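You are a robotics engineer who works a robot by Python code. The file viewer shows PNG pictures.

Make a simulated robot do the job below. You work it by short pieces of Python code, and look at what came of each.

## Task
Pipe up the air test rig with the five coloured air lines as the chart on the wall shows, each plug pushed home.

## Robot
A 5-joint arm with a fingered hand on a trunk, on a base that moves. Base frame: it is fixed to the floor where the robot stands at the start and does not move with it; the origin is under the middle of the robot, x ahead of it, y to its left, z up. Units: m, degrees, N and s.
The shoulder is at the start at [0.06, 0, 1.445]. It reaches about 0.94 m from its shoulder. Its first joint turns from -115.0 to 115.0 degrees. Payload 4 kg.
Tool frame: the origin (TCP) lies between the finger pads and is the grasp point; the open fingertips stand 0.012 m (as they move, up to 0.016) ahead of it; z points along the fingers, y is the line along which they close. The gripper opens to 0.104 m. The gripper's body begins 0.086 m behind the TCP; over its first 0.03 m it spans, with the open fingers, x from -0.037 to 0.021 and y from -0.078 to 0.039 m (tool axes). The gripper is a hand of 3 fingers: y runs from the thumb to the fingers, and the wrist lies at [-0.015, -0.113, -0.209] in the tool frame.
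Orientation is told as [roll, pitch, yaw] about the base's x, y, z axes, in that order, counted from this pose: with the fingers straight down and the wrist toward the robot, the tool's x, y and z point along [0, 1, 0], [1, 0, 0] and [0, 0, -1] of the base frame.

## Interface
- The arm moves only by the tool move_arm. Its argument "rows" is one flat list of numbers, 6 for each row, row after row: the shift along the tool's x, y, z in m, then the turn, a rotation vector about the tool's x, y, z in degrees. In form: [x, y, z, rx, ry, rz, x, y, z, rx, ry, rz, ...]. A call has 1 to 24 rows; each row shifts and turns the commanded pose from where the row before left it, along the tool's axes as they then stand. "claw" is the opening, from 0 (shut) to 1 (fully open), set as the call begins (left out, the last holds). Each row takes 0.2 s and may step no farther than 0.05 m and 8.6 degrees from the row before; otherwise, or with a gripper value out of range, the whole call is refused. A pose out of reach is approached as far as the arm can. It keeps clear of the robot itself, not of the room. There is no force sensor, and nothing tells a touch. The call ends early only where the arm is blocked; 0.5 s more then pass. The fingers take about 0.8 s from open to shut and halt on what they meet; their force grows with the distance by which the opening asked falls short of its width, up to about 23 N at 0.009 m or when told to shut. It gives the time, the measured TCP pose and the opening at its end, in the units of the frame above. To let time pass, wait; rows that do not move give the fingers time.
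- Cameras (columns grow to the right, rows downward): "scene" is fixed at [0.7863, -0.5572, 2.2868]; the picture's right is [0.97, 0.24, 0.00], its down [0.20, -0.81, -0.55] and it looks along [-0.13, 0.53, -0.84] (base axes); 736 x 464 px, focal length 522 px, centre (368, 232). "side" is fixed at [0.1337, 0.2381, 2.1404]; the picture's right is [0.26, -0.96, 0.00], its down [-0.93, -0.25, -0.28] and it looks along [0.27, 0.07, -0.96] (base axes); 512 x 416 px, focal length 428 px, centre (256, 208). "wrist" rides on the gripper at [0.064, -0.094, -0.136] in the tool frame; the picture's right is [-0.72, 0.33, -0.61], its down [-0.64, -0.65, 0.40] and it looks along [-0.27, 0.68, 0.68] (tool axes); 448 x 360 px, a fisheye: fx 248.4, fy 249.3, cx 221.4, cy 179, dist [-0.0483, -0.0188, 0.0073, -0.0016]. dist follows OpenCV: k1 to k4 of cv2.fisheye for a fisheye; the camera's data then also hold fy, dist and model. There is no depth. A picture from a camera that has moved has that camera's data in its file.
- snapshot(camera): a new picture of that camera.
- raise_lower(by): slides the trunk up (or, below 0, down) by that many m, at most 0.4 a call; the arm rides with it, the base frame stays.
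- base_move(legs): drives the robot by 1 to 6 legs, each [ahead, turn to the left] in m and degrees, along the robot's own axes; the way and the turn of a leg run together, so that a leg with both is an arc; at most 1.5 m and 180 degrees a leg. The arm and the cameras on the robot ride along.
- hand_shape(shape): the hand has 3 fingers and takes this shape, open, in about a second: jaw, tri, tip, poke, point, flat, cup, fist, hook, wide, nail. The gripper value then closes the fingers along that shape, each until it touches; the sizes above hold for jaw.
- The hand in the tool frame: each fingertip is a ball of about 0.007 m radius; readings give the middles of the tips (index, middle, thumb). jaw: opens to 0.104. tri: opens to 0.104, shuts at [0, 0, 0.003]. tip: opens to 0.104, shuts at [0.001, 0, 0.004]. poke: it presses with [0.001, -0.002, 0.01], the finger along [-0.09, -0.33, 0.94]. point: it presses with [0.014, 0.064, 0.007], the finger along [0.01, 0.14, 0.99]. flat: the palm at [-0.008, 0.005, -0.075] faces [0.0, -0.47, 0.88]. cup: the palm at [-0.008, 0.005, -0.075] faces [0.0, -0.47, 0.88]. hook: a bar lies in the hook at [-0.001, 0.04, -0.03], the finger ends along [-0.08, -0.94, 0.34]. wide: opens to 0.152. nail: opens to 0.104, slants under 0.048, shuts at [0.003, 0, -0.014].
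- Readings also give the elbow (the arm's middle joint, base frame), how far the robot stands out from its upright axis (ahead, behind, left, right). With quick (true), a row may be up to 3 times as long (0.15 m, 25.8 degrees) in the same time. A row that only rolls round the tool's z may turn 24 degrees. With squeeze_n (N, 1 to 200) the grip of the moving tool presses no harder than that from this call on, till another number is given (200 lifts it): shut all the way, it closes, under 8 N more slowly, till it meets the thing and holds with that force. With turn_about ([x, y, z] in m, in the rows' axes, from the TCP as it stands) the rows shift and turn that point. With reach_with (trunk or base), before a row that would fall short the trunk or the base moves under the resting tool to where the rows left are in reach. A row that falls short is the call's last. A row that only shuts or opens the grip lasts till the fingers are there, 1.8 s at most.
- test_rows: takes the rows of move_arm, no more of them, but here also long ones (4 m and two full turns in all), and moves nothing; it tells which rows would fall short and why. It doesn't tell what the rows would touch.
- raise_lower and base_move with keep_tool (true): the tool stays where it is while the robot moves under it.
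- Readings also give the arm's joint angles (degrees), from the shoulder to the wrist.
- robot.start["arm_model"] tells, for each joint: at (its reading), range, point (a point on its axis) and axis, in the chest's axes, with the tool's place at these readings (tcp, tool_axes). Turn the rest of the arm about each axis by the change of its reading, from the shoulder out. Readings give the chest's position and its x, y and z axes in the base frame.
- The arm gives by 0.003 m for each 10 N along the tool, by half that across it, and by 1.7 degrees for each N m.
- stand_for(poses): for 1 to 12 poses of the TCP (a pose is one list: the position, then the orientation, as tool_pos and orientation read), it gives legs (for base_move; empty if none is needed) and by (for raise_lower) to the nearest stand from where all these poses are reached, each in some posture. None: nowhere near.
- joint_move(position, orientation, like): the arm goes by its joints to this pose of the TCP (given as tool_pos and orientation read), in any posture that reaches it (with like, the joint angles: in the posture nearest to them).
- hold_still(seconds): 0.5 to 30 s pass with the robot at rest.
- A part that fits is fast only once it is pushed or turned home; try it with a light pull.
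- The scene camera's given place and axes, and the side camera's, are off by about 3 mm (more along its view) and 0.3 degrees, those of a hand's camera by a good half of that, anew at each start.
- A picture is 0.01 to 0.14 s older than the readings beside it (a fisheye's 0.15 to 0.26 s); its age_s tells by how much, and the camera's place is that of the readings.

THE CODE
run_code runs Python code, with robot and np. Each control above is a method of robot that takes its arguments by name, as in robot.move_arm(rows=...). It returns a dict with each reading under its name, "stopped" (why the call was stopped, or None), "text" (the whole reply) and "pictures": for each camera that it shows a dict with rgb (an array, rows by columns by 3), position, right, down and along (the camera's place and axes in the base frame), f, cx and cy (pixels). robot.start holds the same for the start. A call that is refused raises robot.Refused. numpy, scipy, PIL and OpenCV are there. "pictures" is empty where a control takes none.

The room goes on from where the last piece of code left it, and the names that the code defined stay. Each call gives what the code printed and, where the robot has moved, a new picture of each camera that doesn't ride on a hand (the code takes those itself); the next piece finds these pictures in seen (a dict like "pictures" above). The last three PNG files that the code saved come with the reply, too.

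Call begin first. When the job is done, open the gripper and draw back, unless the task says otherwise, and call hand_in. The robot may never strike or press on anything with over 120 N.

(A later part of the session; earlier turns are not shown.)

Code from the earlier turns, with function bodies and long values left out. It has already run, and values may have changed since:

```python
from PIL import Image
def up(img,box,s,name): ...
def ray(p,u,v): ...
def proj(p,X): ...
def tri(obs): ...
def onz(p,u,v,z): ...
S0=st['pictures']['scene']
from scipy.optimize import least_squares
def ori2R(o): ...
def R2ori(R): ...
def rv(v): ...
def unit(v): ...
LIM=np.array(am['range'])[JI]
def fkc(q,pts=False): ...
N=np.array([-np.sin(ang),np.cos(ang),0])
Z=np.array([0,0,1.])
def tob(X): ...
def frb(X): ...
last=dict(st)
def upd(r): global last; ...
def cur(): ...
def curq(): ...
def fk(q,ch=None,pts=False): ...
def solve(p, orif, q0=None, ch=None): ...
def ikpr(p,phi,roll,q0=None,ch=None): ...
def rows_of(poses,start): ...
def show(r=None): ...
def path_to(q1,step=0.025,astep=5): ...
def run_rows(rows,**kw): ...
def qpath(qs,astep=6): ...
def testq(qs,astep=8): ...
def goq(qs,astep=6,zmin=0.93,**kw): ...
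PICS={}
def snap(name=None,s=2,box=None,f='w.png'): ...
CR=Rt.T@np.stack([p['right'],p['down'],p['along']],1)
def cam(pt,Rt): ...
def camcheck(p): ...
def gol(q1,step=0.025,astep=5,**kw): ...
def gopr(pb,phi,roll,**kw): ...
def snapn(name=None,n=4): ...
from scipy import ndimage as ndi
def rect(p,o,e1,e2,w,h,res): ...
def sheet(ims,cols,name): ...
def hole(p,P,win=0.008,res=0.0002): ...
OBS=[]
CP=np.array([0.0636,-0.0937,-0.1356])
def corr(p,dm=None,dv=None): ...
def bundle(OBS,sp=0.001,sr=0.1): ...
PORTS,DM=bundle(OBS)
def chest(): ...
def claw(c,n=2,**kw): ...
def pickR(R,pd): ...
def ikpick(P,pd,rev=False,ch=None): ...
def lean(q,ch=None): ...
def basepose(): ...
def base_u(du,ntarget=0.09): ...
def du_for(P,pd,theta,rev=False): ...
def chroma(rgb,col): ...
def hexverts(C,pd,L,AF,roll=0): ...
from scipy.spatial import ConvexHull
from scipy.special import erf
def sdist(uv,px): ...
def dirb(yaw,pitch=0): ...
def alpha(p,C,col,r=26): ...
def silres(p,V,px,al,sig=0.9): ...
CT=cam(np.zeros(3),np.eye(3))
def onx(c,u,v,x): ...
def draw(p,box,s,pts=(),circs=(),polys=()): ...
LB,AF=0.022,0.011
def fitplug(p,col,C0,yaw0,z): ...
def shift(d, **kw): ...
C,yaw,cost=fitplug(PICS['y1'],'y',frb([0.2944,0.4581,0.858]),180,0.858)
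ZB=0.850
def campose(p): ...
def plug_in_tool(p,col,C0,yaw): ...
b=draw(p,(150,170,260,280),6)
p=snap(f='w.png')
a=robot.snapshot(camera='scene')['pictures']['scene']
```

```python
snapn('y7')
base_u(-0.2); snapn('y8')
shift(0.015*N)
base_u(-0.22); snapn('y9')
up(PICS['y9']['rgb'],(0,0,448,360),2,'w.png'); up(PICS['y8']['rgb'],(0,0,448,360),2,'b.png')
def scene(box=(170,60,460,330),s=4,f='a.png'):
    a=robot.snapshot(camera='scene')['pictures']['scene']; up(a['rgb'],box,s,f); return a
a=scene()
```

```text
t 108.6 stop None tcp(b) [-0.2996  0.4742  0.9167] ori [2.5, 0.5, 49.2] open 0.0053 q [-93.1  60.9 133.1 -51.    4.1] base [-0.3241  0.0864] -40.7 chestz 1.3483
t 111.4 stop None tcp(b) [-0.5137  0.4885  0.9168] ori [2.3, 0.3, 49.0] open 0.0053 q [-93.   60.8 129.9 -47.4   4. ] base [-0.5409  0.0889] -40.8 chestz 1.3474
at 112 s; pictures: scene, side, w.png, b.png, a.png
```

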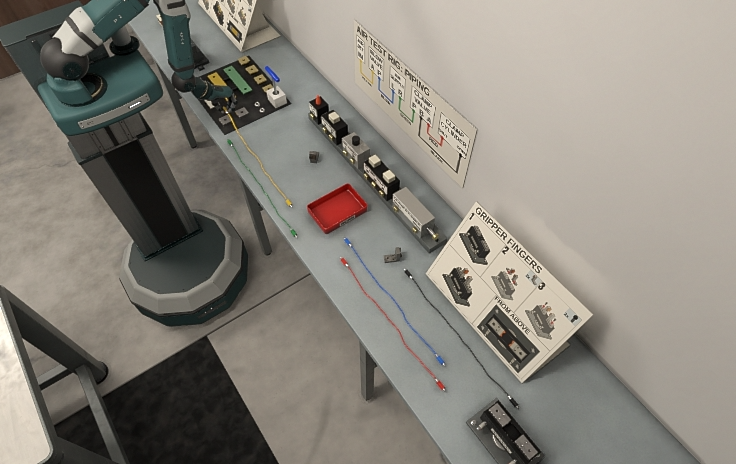

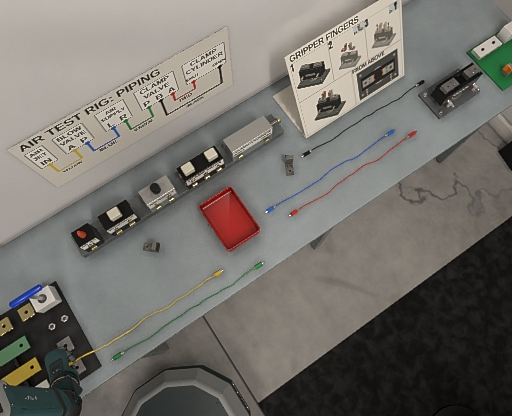

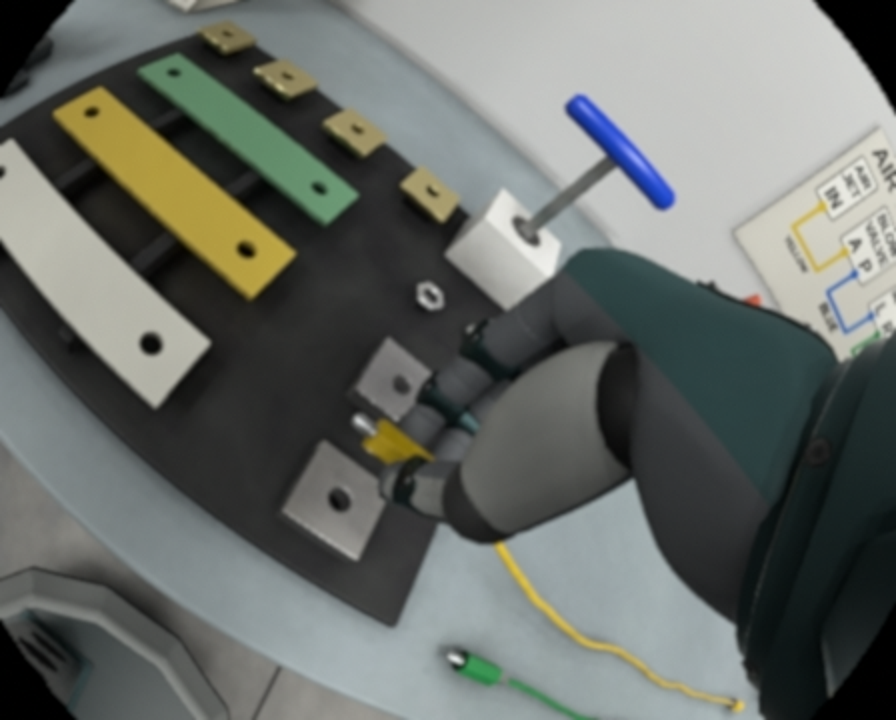

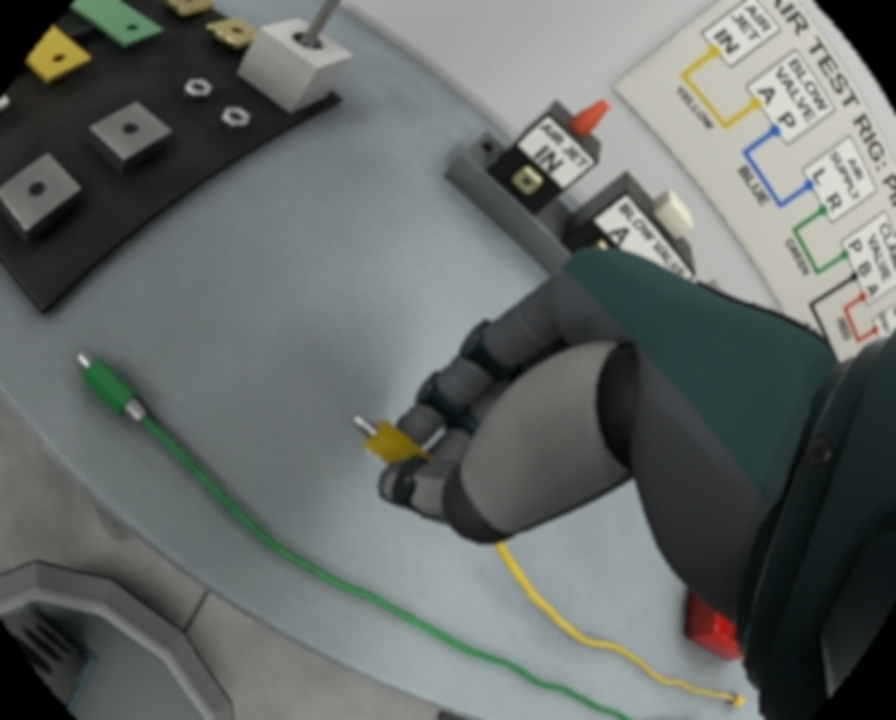

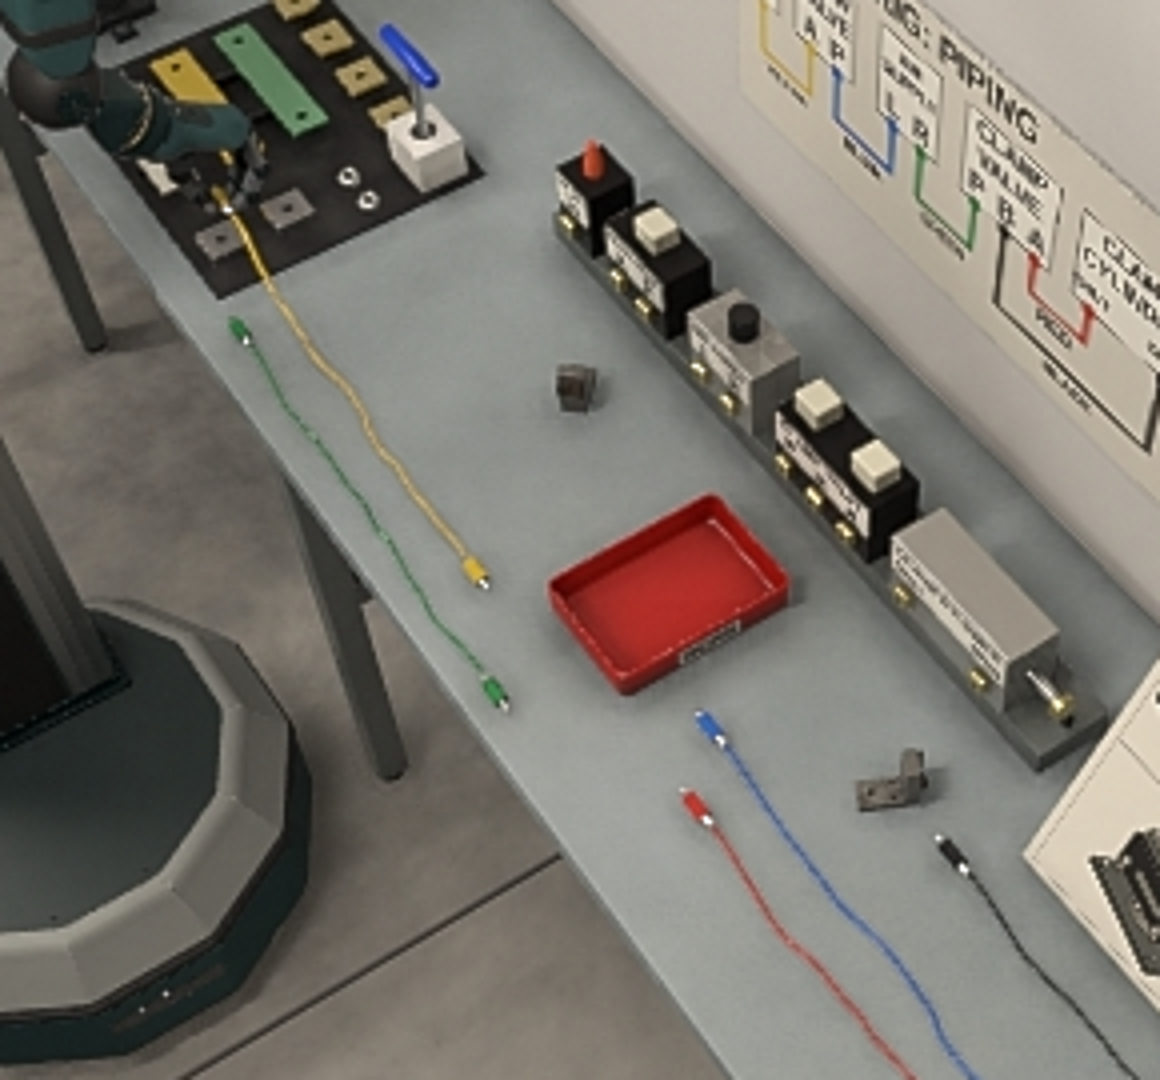

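```python
def ikyaw(P,yaw,pt=np.array([1.,0,0]),q0=None):
    # wrist axis upright, tool vector pt heading at yaw (bench frame)
    e=dirb(yaw+90); q0=curq() if q0 is None else q0
    q0=np.array(q0,float); q0[3]=np.clip(180-q0[1]-q0[2],-110,110); q0[4]=np.clip(180-yaw,-170,170)
    return solve(P,lambda R,q:[(q[1]+q[2]+q[3]-180)*.1,(R@pt)@e*10],q0)
gopr([-0.48,0.55,0.945],160,15)
q,e=ikyaw(frb([-0.40,0.62,0.945]),125); print(q,e); gol(q)
a=scene(f='b.png')
upd(robot.base_move(legs=[[0.2,0]],keep_tool=True)); show()
q,e=ikyaw(frb([-0.315,0.66,0.925]),90); print(q,e); gol(q)
p=snapn('y10'); up(p['rgb'],(0,0,448,360),3,'w.png'); a=scene()
```

```text
t 113.7 stop None tcp(b) [-0.478   0.5498  0.9441] ori [5.3, 17.5, 34.2] open 0.0052 q [-87.6  54.3 113.8  -8.2  15. ] base [-0.5408  0.0889] -40.8 chestz 1.3477
[-78.4042  65.183   81.3762  33.4408  43.0272] 1.1102230246251565e-14
t 116.2 stop None tcp(b) [-0.4003  0.6204  0.9452] ori [-0.1, 37.1, -5.3] open 0.0043 q [-78.4  65.1  81.5  33.5  42.9] base [-0.5408  0.0889] -40.8 chestz 1.3477
t 120.7 stop None tcp(b) [-0.4009  0.622   0.9466] ori [-0.2, 37.0, -5.2] open 0.003 q [-99.5  63.7  84.2  31.9  64. ] base [-0.3339  0.0889] -40.6 chestz 1.3473
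[-90.6051  67.6921  79.9475  32.3604  90.3729] 1.942890293094024e-14
t 123.5 stop None tcp(b) [-0.3165  0.6577  0.9252] ori [-0.4, 36.9, -40.7] open 0.003 q [-90.7  67.3  80.5  32.2  90.5] base [-0.3341  0.0889] -40.6 chestz 1.3473
at 124 s; pictures: scene, side, b.png, w.png, a.png
```

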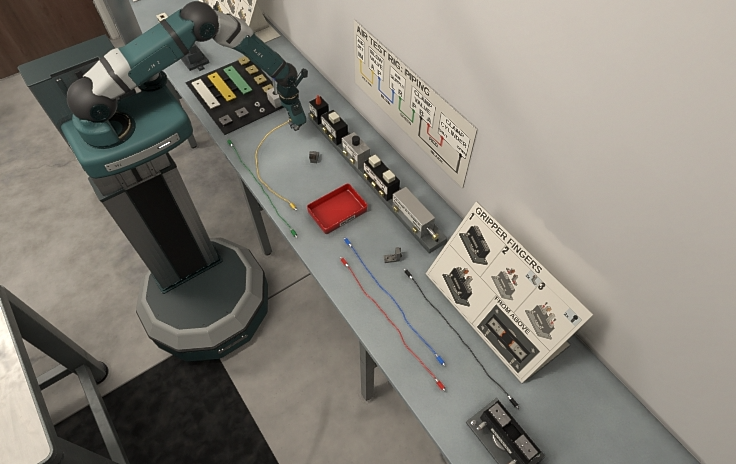

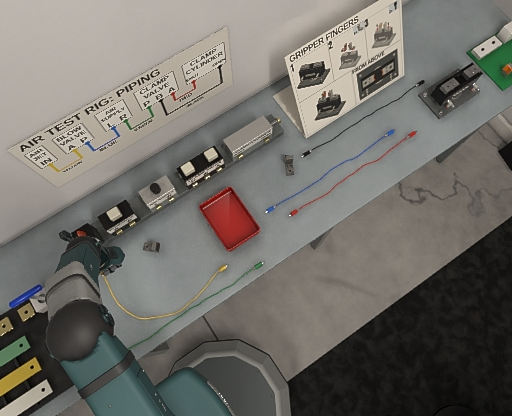

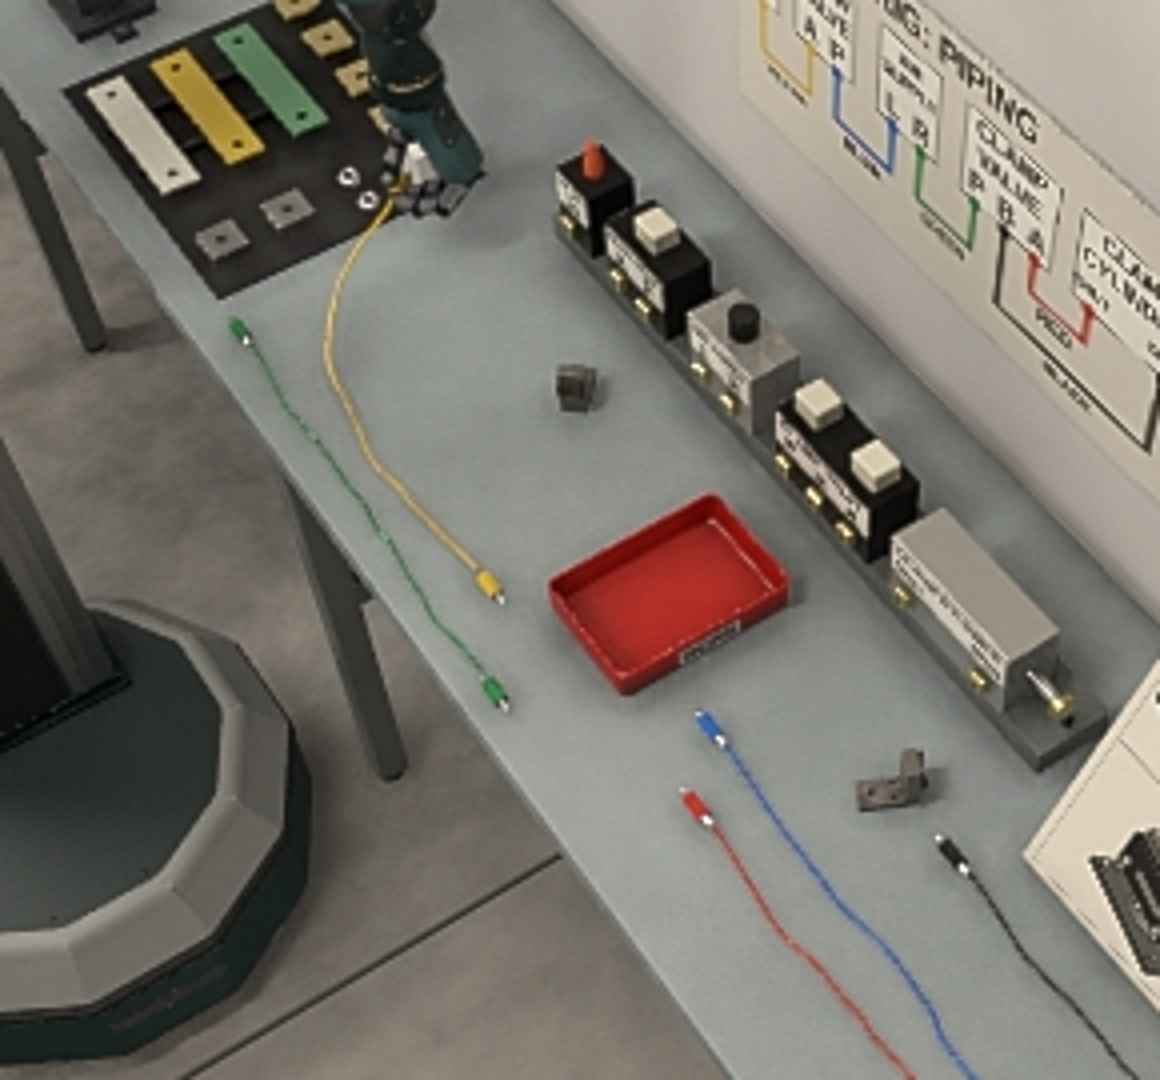

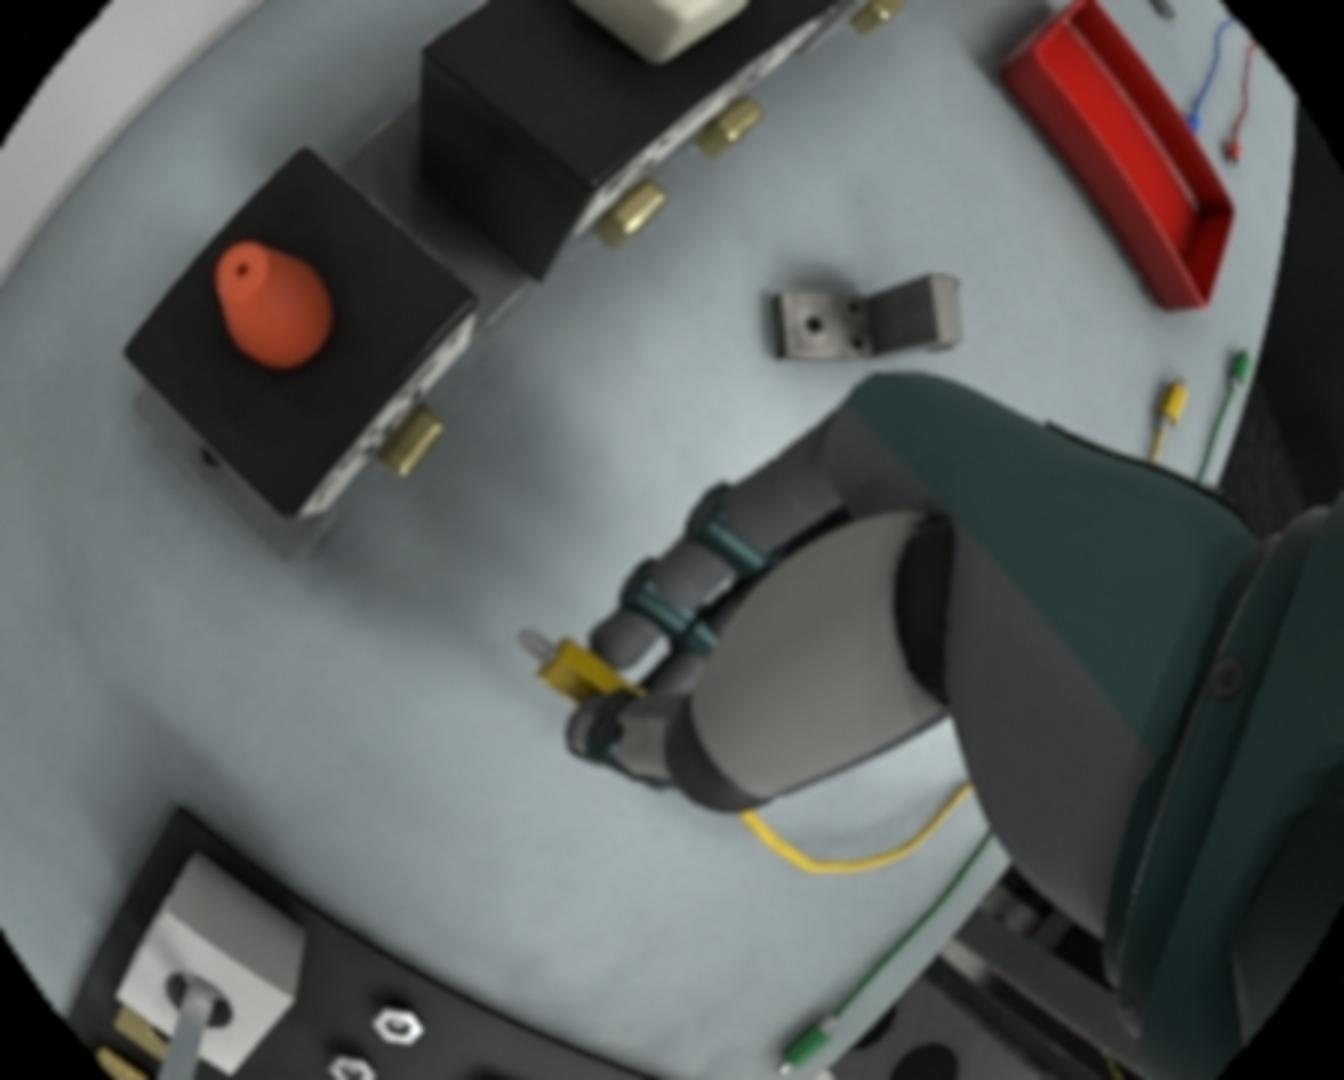

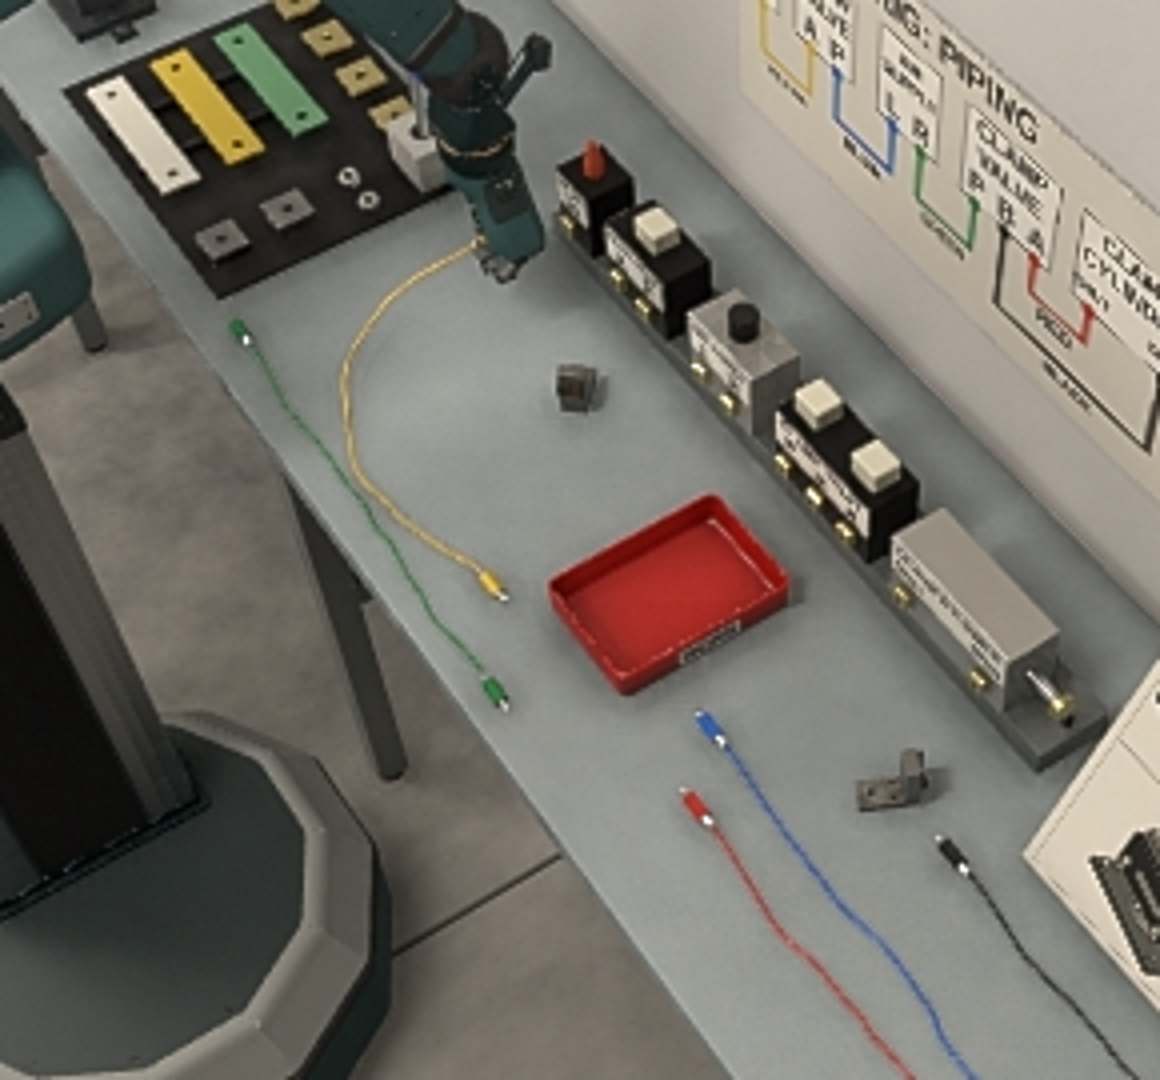

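```python
print(last['fingertips'],last['opening'])
sheet([draw(PICS[k],(160,180,250,270),7) for k in ('y8','y10')],2,'a.png')
```

```text
[[0.006, 0.0087, 0.0045], [-0.0107, 0.0058, 0.0044], [0.0012, -0.0129, 0.0032]] 0.003
at 124 s; pictures: a.png
```

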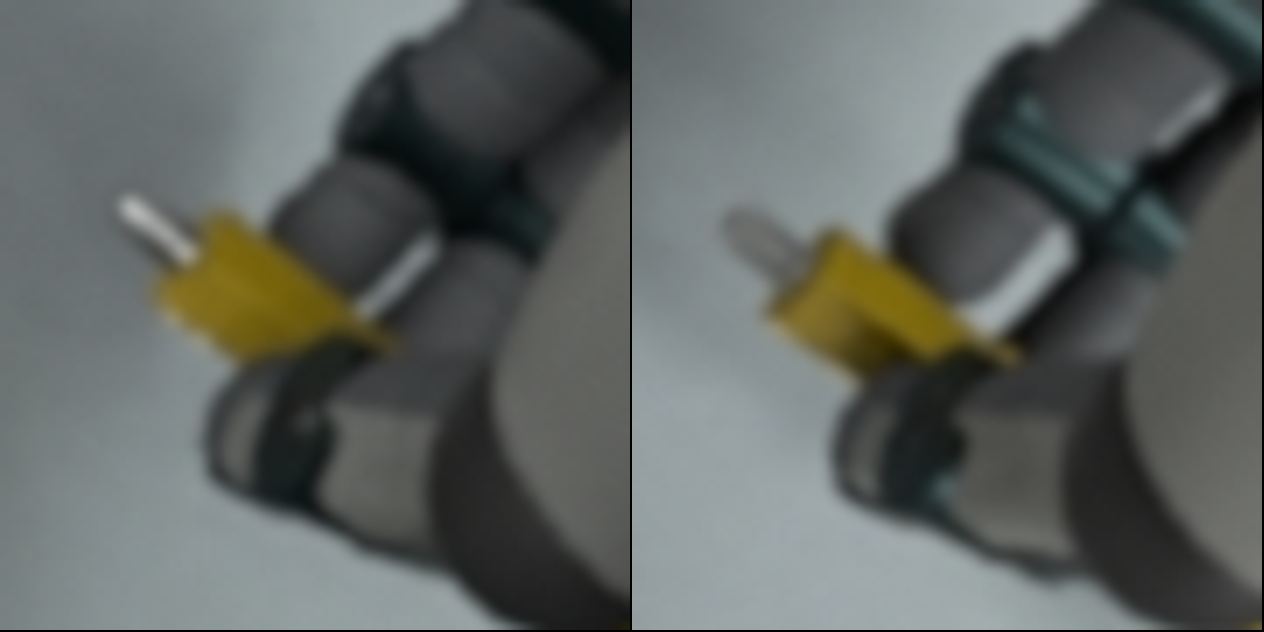

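```python
vis2={'y1':[7,8,9],'y6':[6,7,8,9],'y7':[0,1,2,3,4],'y8':[0]}
for v,ks in vis2.items():
    for k in ks:
        uv,X,sc=hole(corr(PICS[v],DM),PORTS[k]+0.001*Z,win=0.005); print(v,k,uv,tob(X-PORTS[k]),round(sc,2))
        if sc>0.25: OBS.append((v,k,uv))
# fingertip outlines: fit circles to the free ends
def tipcircle(p,c0,r0,a0,a1):
    g=p['rgb'].astype(np.float32).mean(2); P=[]
    for a in np.radians(np.linspace(a0,a1,25)):
        rr=np.linspace(r0-5,r0+5,101); xs=c0[0]+rr*np.cos(a); ys=c0[1]+rr*np.sin(a)
        pr=ndi.map_coordinates(g,[ys,xs],order=3); d=np.gradient(ndi.gaussian_filter1d(pr,4)); i=d.argmax(); P.append([xs[i],ys[i]])
    P=np.array(P); s=least_squares(lambda x:np.hypot(*(P-x[:2]).T)-x[2],[*c0,r0],loss='soft_l1',f_scale=0.2); return s.x
TIPO=[]
for v in ['jaw0.40','jaw0.30','jaw0.20','jaw0.12','tri','tip']:
    for i in ([0,1] if v not in('tip',) else [0]):
        t=np.array(PICS[v]['last']['fingertips'][i]); uv=proj(CT,t); r=0.0068/np.linalg.norm(t-CP)*248
        c=tipcircle(PICS[v],uv+[-1.5,0],r,70,190); print(v,i,c[:2]-uv,c[2]/r*6.8); TIPO.append((t,c[:2]))
```

```text
y1 7 [192.5014  15.2043] [-0.0006 -0.      0.0031] 0.38
y1 8 [230.1952  44.2193] [-0.0009  0.      0.0027] 0.48
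y1 9 [278.3803  87.5843] [-0.0008  0.      0.0026] 0.45
y6 6 [166.7043   9.2441] [-0.0016  0.      0.0011] 0.3
y6 7 [186.2803  22.9492] [-0.0015 -0.      0.0008] 0.39
y6 8 [223.1774  51.6618] [-0.0016 -0.      0.0004] 0.46
y6 9 [270.5766  94.0803] [-0.0012  0.      0.    ] 0.45
y7 0 [165.4898  11.5171] [-0.0003 -0.      0.0029] 0.43
y7 1 [204.479   39.8225] [-0.0008 -0.      0.003 ] 0.48
y7 2 [226.2576  57.5414] [-0.0008 -0.      0.0029] 0.5
y7 3 [270.5133  97.3743] [-0.0014 -0.      0.003 ] 0.47
y7 4 [290.1281 116.9854] [-0.0017 -0.      0.003 ] 0.44
y8 0 [262.9281  90.2161] [ 0.0019 -0.      0.0002] 0.47
jaw0.40 0 [-1.6182  0.3137] 6.688336934796025
jaw0.40 1 [-2.5198 -0.4247] 6.96530290715872
jaw0.30 0 [-1.6148  0.0571] 6.560703119718241
jaw0.30 1 [-2.435   0.0371] 6.8955693192781995
jaw0.20 0 [-1.2933 -1.0495] 6.76321661227321
jaw0.20 1 [-1.5948 -0.4913] 7.140552496181156
jaw0.12 0 [-3.1215  0.5616] 6.742044069230888
jaw0.12 1 [-1.9908 -0.746 ] 7.2362432656892715
tri 0 [-0.9784  0.1167] 6.434109145697541
tri 1 [-1.5678 -0.494 ] 7.142323060545883
tip 0 [-2.6936  0.1983] 6.72736283942355
at 124 s; pictures: none, as the robot has not moved
```

```python
POBS=[]
for j,(col,c0,vs) in enumerate([('b',[0.192,0.549],['v5','v6','y1','y2','y5','y6']),('r',[0.247,0.501],['v5','y1','y2','y5','y6'])]):
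    for v in vs:
        C_,yw,cost=fitplug(PICS[v],col,frb(c0+[0.858]),180,0.8555); POBS.append((v,j,proj(PICS[v],C_))); print(col,v,tob(C_),round(yw,1),round(cost,1))
def bundle2(sp=0.001,sr=0.08):
    vs=sorted(set(o[0] for o in OBS+POBS))
    def ports(x): return frb(np.stack([x[:10],x[10]+x[11]*x[:10],x[12]+0*x[:10]],1))
    def f(x):
        P=ports(x); dm=x[13:19]; r=[dm[:3]/0.0015,dm[3:]/0.2,[(x[23]-0.8555)/0.001],x[24:26]/0.7]
        cs={v:corr(PICS[v],dm,x[26+6*i:32+6*i]) for i,v in enumerate(vs)}
        r.append((x[26:].reshape(-1,6)/np.array([sp]*3+[sr]*3)).ravel())
        c=corr(CT,dm)
        for t,uv in TIPO: r.append((proj(c,t)+x[24:26]-uv)/0.7)
        for v,j,uv in POBS: r.append((proj(cs[v],frb([x[19+2*j],x[20+2*j],x[23]]))-uv)/0.4)
        for v,k,uv in OBS: r.append((proj(cs[v],P[k])-uv)/0.2)
        return np.concatenate(r)
    x0=np.r_[tob(PORTS)[:,0],0.73,0,0.905,np.zeros(6),0.192,0.549,0.247,0.501,0.8555,0,0,np.zeros(6*len(vs))]
    s=least_squares(f,x0,x_scale='jac'); x=s.x; sd=np.sqrt(np.diag(np.linalg.inv(s.jac.T@s.jac)))
    print('u',x[:10],np.diff(x[:10]));print('n,slope,z',x[10:13],sd[10:13]);print('mount',x[13:19],sd[13:19]);print('plug z',x[23],'tip off',x[24:26],'chi2',2*s.cost,len(s.fun)-len(x))
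    for v,d in zip(vs,x[26:].reshape(-1,6)): print(v,tob(d[:3])*1e3,d[3:])
    return ports(x),x[13:19]
PORTS,DM=bundle2()
```

```text
b v5 [0.1928 0.552  0.8555] 178.9 3.6
b v6 [0.1929 0.5501 0.8555] 178.9 3.8
b y1 [0.1919 0.5546 0.8555] 179.2 7.3
b y2 [0.1913 0.5518 0.8555] 178.6 9.9
b y5 [0.1913 0.551  0.8555] 178.0 8.2
b y6 [0.1914 0.5512 0.8555] 178.8 8.2
r v5 [0.2479 0.501  0.8555] 179.4 5.4
r y1 [0.2478 0.503  0.8555] 179.1 9.9
r y2 [0.2471 0.5003 0.8555] 179.2 10.7
r y5 [0.2468 0.4997 0.8555] 179.6 10.4
r y6 [0.2467 0.5    0.8555] 179.6 11.9
u [-0.3073 -0.2241 -0.1802 -0.0889 -0.0448  0.0393  0.0835  0.1276  0.2057  0.3058] [0.0831 0.044  0.0912 0.0442 0.0841 0.0442 0.044  0.0782 0.1001]
n,slope,z [ 0.7297 -0.0046  0.9045] [0.001  0.0021 0.0007]
mount [ 0.0011  0.0004 -0.0005  0.1327  0.0322 -0.0658] [0.0006 0.0006 0.0008 0.0989 0.1036 0.07  ]
plug z 0.857533704078498 tip off [-0.3368 -0.077 ] chi2 74.41332831261977 105
v1 [-0.0489  0.8407  0.9149] [ 0.045  -0.036  -0.0016]
v2 [1.7144 0.0166 0.1582] [-0.0171 -0.0264 -0.0401]
v3 [-3.546   0.2091 -1.0757] [-0.0034  0.0337  0.1495]
v4 [-0.5891 -1.1642 -1.1547] [-0.0487  0.0108  0.0288]
v5 [ 0.1089 -0.6581 -0.0085] [-0.0177  0.007  -0.003 ]
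v6 [0.1216 0.4628 1.3804] [ 0.0917  0.0169 -0.1209]
y1 [-0.0295 -1.0854 -1.3488] [-0.0456  0.0199  0.0036]
y2 [ 0.6868  0.4761 -0.1725] [-0.0103 -0.0125 -0.0165]
y5 [0.8236 0.6157 0.1114] [-0.0047 -0.0198 -0.0169]
y6 [0.6937 0.2339 0.062 ] [-0.0349 -0.0583  0.0455]
y7 [ 0.9228 -0.286  -1.3996] [-0.0327  0.0534 -0.0548]
y8 [-0.8584  0.3388  0.4993] [ 0.0268 -0.0074  0.0353]
at 124 s; pictures: none, as the robot has not moved
```

```python
CTc=corr(CT,DM); LS=0.010
def hexT(F,d,roll):
    e1=unit(np.cross([0,0,1.],d)); e2=np.cross(d,e1); a=np.radians(np.arange(6)*60+roll); rr=AF/np.sqrt(3)
    ring=rr*(np.cos(a)[:,None]*e1+np.sin(a)[:,None]*e2); return np.r_[F+ring,F+ring-d*LB]
def stemT(F,d,r=0.0023):
    e1=unit(np.cross([0,0,1.],d)); e2=np.cross(d,e1); a=np.radians(np.arange(12)*30); ring=np.cos(a)[:,None]*e1+np.sin(a)[:,None]*e2
    return np.r_[F+ring*r,F+ring*r+d*(LS-0.002),F+ring*r*0.5+d*LS]
def hull(uv): return uv[ConvexHull(uv).vertices]
def inhand(p,col,ys=0.05,zs=0.04,prior=None,verbose=True):
    ft=np.array(p['last']['fingertips']); ymid=(ft[0,1]+ft[2,1])/2
    xs,yy=np.meshgrid(np.arange(168,222),np.arange(200,240)); th=proj(CTc,ft[2])-np.array([200.5,243.5])
    keep=~((xs-th[0]>186)&(yy-th[1]>231.5-(xs-th[0]-192)*0.33))
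    c=chroma(p['rgb'][yy,xs],col); tot=p['rgb'][yy,xs].astype(float).sum(2)
    bg=np.percentile(c,25); 
    fg=np.maximum(ndi.maximum_filter(ndi.gaussian_filter(c,0.7),5),bg+0.5*(np.percentile(c,95)-bg))
    al=((c-bg)/(fg-bg)).clip(0,1)[keep]; px=np.stack([xs[keep],yy[keep]],1).astype(float)
    def par(x):
        d=unit([1,x[3],x[4]]); return np.array([0.003,x[1],x[2]])+d*(x[0]-0.003)/d[0],d
    def f(x):
        F,d=par(x); m=0.5*(1-erf(sdist(proj(CTc,hexT(F,d,x[5])),px)/1.3)); w=0.5*(1+erf((sdist(proj(CTc,stemT(F,d)),px))/1.3))
        return np.r_[(m*w-al),(x[1]-ymid)/0.0002,(x[3]-ys)/0.03,(x[4]-zs)/0.05]
    best=None
    for r0 in (0,20,40):
        s=least_squares(f,[0.015,ymid,0.006,ys,zs,r0],x_scale=[1e-3,1e-3,1e-3,.05,.05,10],loss='soft_l1',f_scale=0.4)
        if best is None or s.cost<best.cost: best=s
    F,d=par(best.x); T=F+d*LS
    if verbose: print('inhand x',best.x,'tip',T,'cost',round(best.cost,1))
    im=draw(p,(160,180,250,270),7,polys=[hull(proj(CTc,hexT(F,d,best.x[5]))),hull(proj(CTc,stemT(F,d)))])
    return T,d,im
ims=[]
for k in ('y3','y4','y8','y10'):
    T,d,im=inhand(PICS[k],'y'); ims.append(im)
    if k in('y3','y4'):
        t,R=campose(PICS[k]); print('tip z',(t+R@T)[2],'pitch',np.degrees((R@d)[2]))
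sheet(ims,2,'a.png')
```

```text
inhand x [ 0.0171 -0.0015  0.0051  0.0424  0.0466 16.2339] tip [ 0.027  -0.0004  0.0062] cost 7.1
tip z 0.8576173393107255 pitch -0.25857471966793927
inhand x [ 0.0171 -0.0006  0.0064  0.0479  0.043  13.4049] tip [0.0271 0.0005 0.0074] cost 3.9
tip z 0.8567856719746633 pitch -0.051219604659448636
inhand x [ 0.0172 -0.0007  0.0067  0.0439  0.0432 12.0524] tip [0.0272 0.0004 0.0078] cost 6.6
inhand x [ 0.0171 -0.0021  0.0092  0.0426  0.0501 21.2563] tip [ 0.0271 -0.0011  0.0104] cost 12.1
at 124 s; pictures: a.png
```

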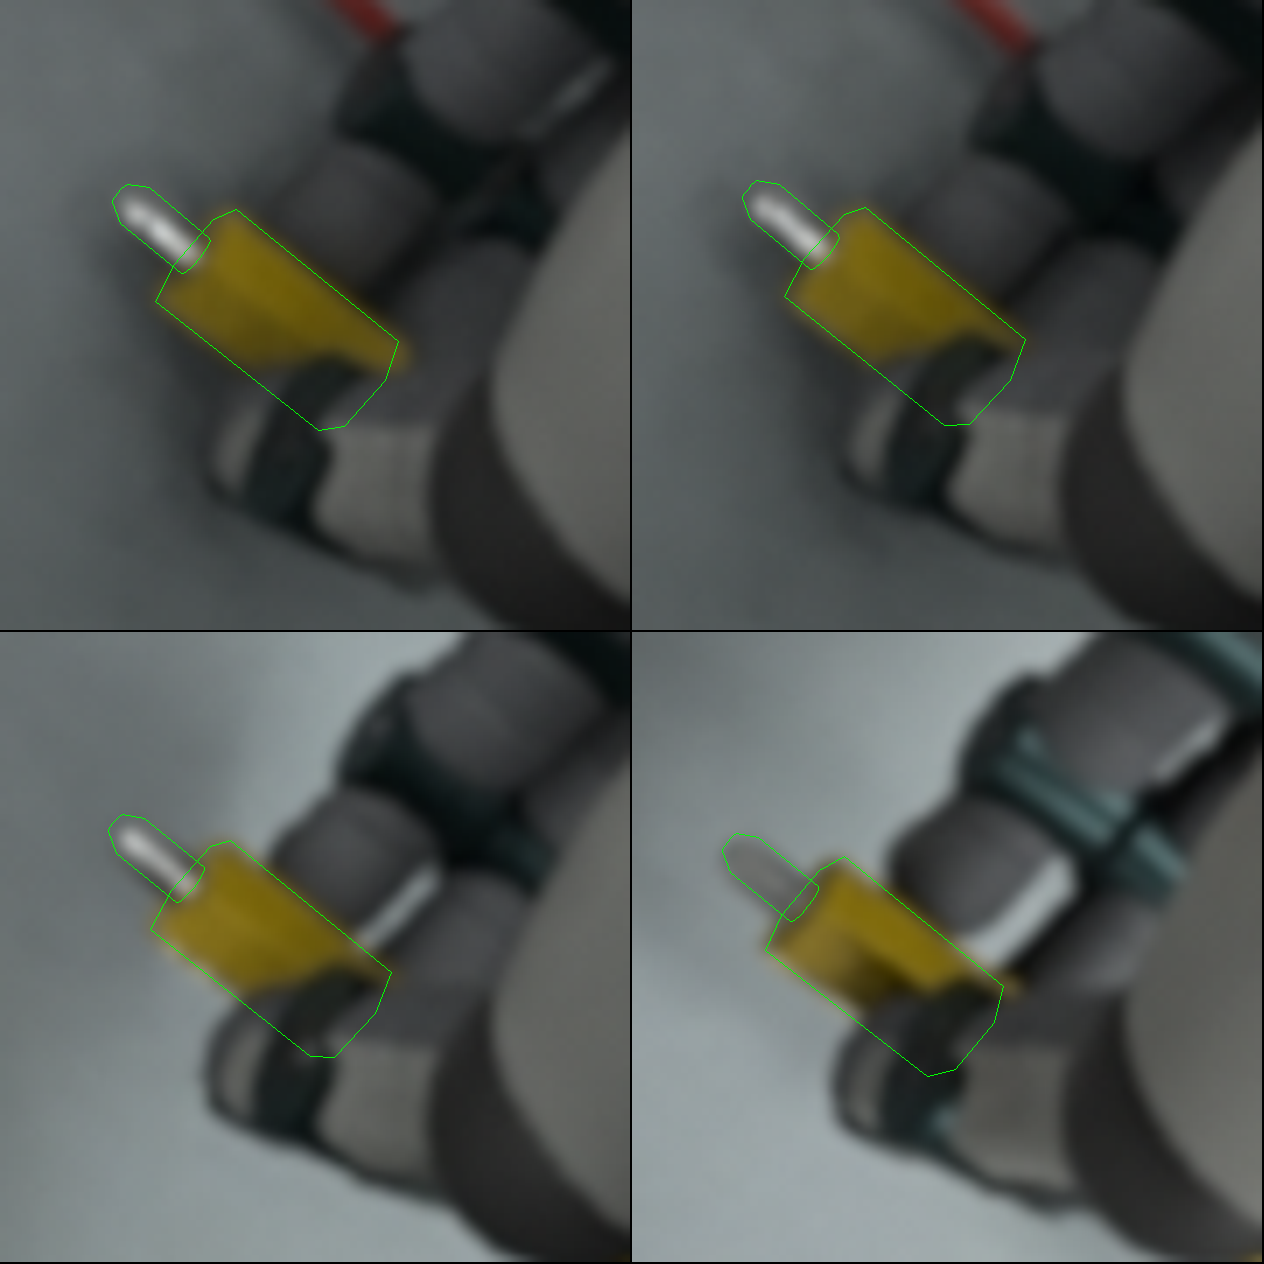

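```python
NR=dirb(89.74); UR=dirb(-0.26)
def ikins(tipP,T,d,nd=None,q0=None):
    nd=NR if nd is None else nd; e1=unit(np.cross(nd,Z)); e2=np.cross(e1,nd); ch=chest()
    def f(q):
        p,R=fk(q,ch); return np.r_[(p+R@T-tipP)*100,(R@d)@e1*10,(R@d)@e2*10]
    s=least_squares(f,curq() if q0 is None else q0,bounds=(LIM[:,0],LIM[:,1]),xtol=1e-12,ftol=1e-12); assert np.abs(s.fun).max()<0.02,(s.x,s.fun)
    return s.x
SW,SD=0.0165,0.008
def sockV(P,w=SW): return np.array([P+UR*a*w/2+Z*b*w/2+NR*c*SD for a in(-1,1) for b in(-1,1) for c in(0,1)])
def fitsock(p,P,excl=None):
    c=corr(p,DM); u,v=proj(c,P+NR*0.004); r=20
    xs,ys=np.meshgrid(np.arange(int(u)-r,int(u)+r+1),np.arange(int(v)-r,int(v)+r+1)); px=np.stack([xs.ravel(),ys.ravel()],1).astype(float)
    px=px[(px[:,0]>=0)&(px[:,0]<448)&(px[:,1]>=0)&(px[:,1]<360)]
    rgb=p['rgb'][px[:,1].astype(int),px[:,0].astype(int)].astype(float); ch=rgb[:,0]-rgb[:,2]
    # use only the front 5.5 mm and the sides of the block
    Xs=np.array([onz(c,*q,P[2]+0.008) for q in px]); dn=(Xs-P)@NR
    keep=(dn<0.004)&(sdist(proj(c,sockV(P)),px)<7)
    if excl is not None: keep&=sdist(excl,px)>2.5
    px,ch=px[keep],ch[keep]; bg=np.percentile(ch,20); fg=np.percentile(ch,85); al=((ch-bg)/(fg-bg)).clip(0,1)
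    s=least_squares(lambda x:silres(c,sockV(P+UR*x[0]+NR*x[1],x[2]),px,al,1.0),[0,0,SW],x_scale=1e-3,loss='soft_l1',f_scale=0.4)
    return P+UR*s.x[0]+NR*s.x[1],s.x
def look(k,col,name=None,Td=None,n=3,**kw):
    global T,d,Pm_,ERR
    p=snapn(name,n); t,R=campose(p)
    if Td is None: T,d,im=inhand(p,col,**kw)
    else: T,d=Td; im=None
    F=T-d*LS; ex=proj(CTc,np.r_[hexT(F,d,15),stemT(F,d)])
    Ps,x=fitsock(p,PORTS[k],ex); tip=t+R@T; tip2=cur()[0]+cur()[1]@T
    ERR=np.array([(tip-Ps)@UR,(tip-Ps)@NR,tip[2]-Ps[2]])
    print('sock fit',x*1e3,'tip-socket (u,n,z) mm',ERR*1e3,'z by tool_pos',round((tip2[2]-Ps[2])*1e3,1),'dir',tob(R@d),'open',last['opening'],last['fingertips'])
    c=corr(p,DM); im=draw(p,(135,150,245,260),7,polys=[hull(proj(CTc,hexT(F,d,15))),hull(proj(CTc,stemT(F,d))),hull(proj(c,sockV(Ps,x[2])))],pts=[proj(c,Ps)])
    return np.concatenate([im,draw(p,(135,150,245,260),7)],1)
def movetip(du=0,dn=0,dz=0,step=0.004,align=True):
    t,R=fk(curq()); q=ikins(t+R@T+UR*du+NR*dn+Z*dz,T,d,None if align else R@d)
    poses,qs=path_to(q,step,3); r=run_rows(rows_of(poses,(t,R))); upd(robot.hold_still(seconds=0.5)); 
    return r
T,d,im=inhand(PICS['y10'],'y')
q=ikins(PORTS[0]-NR*0.012,T,d); print(q); gol(q,step=0.01); upd(robot.hold_still(seconds=0.5))
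Image.fromarray(look(0,'y','y11')).save('a.png'); up(PICS['y11']['rgb'],(0,0,448,360),2,'w.png')
```

```text
inhand x [ 0.0171 -0.0021  0.0092  0.0426  0.0501 21.2563] tip [ 0.0271 -0.0011  0.0104] cost 12.1
[-89.0767  71.8352  73.4672  30.9491  88.8807]
t 125.1 stop None tcp(b) [-0.2993  0.6906  0.9104] ori [4.4, 36.8, -37.6] open 0.003 q [-89.   71.7  73.8  30.6  88.6] base [-0.3341  0.0889] -40.6 chestz 1.3473
inhand x [ 0.0167 -0.0021  0.0092  0.0456  0.052  23.1294] tip [ 0.0267 -0.001   0.0105] cost 10.3
sock fit [-0.5217  0.1797 16.571 ] tip-socket (u,n,z) mm [  0.8117 -12.4569  -0.0869] z by tool_pos -0.3 dir [ 0.0024  1.     -0.0078] open 0.003 [[0.006, 0.0087, 0.0045], [-0.0107, 0.0058, 0.0044], [0.0012, -0.0129, 0.0032]]
at 126 s; pictures: scene, side, a.png, w.png
```

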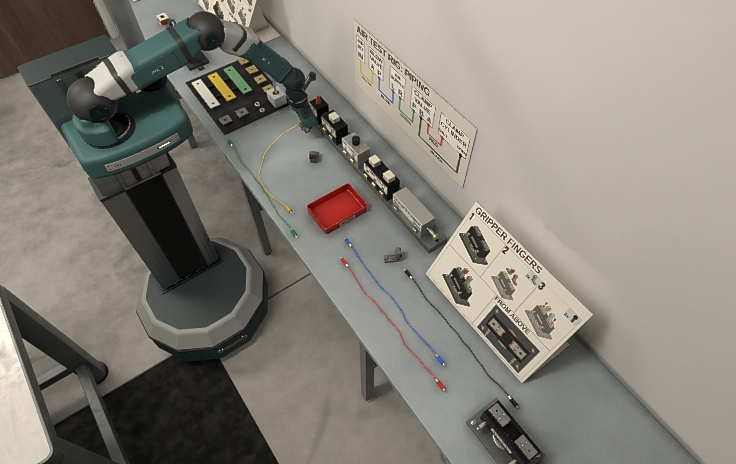

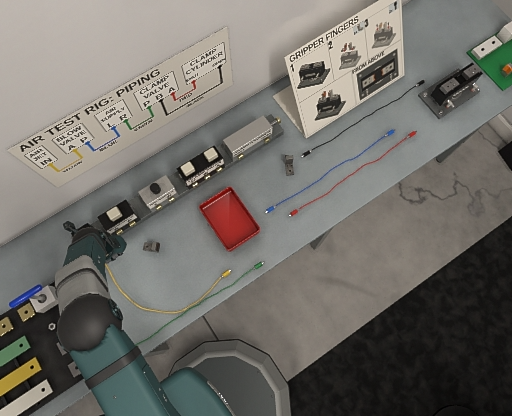

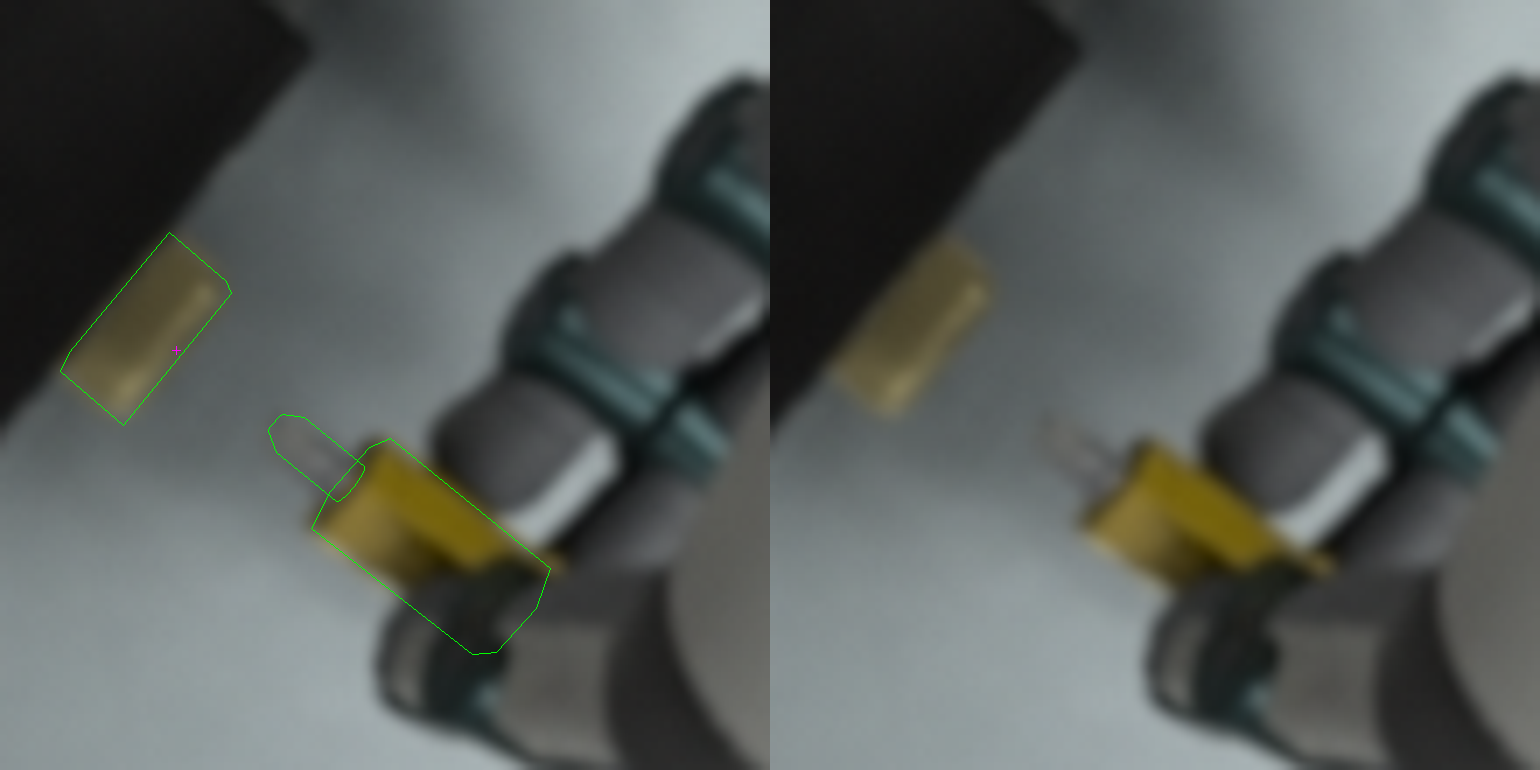

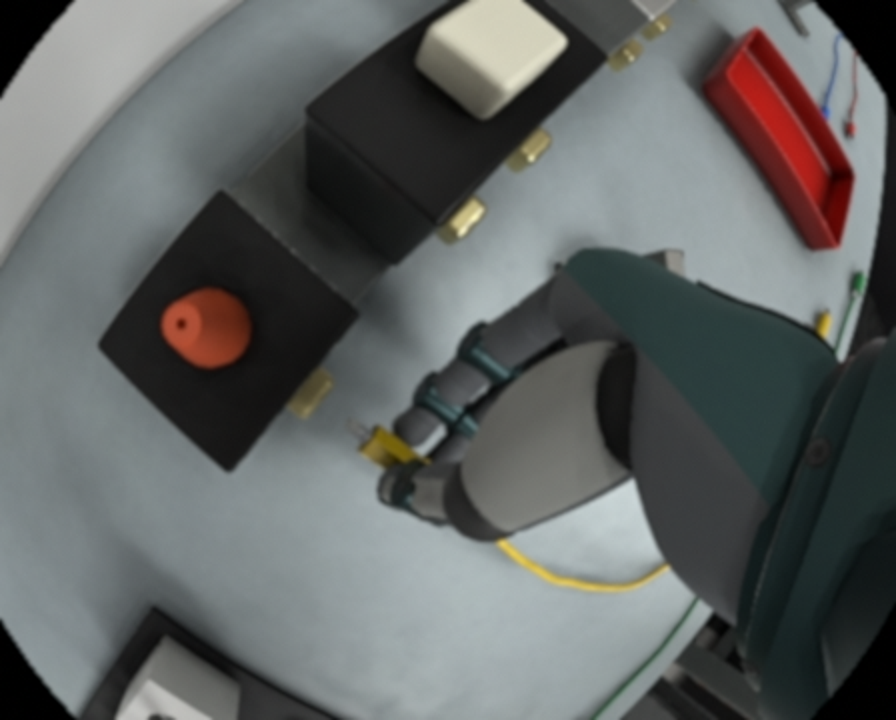

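```python
movetip(-ERR[0],-ERR[1]-0.003,-ERR[2])
a=look(0,'y','y12')
movetip(-ERR[0],0.006,0,step=0.002,align=False)
b=look(0,'y','y13')
sheet([a,b],1,'a.png'); show()
```

```text
inhand x [ 0.0166 -0.0021  0.0092  0.0463  0.0524 23.4118] tip [ 0.0265 -0.001   0.0105] cost 31.6
sock fit [ 0.7012  0.6128 16.3311] tip-socket (u,n,z) mm [ 0.3759 -2.6511 -0.0874] z by tool_pos 0.1 dir [ 0.0115  1.     -0.0092] open 0.003 [[0.006, 0.0087, 0.0045], [-0.0107, 0.0058, 0.0044], [0.0012, -0.0129, 0.0032]]
inhand x [  0.0064  -0.0002   0.0051   0.0498   0.0398 -82.6373] tip [0.0164 0.0005 0.0057] cost 67.6
sock fit [-0.1763  0.2256 15.8238] tip-socket (u,n,z) mm [ 4.3845 -6.2153  3.0188] z by tool_pos 0.9 dir [ 0.0214  0.9998 -0.0025] open 0.0 [[0.0064, 0.0022, 0.0045], [-0.011, 0.0011, 0.0028], [-0.0006, -0.0026, 0.0016]]
t 134.6 stop None tcp(b) [-0.2995  0.7082  0.9092] ori [4.3, 36.9, -38.2] open 0.0 q [-89.2  74.   68.6  33.7  89.3] base [-0.3341  0.0889] -40.6 chestz 1.3473
at 135 s; pictures: scene, side, a.png
```

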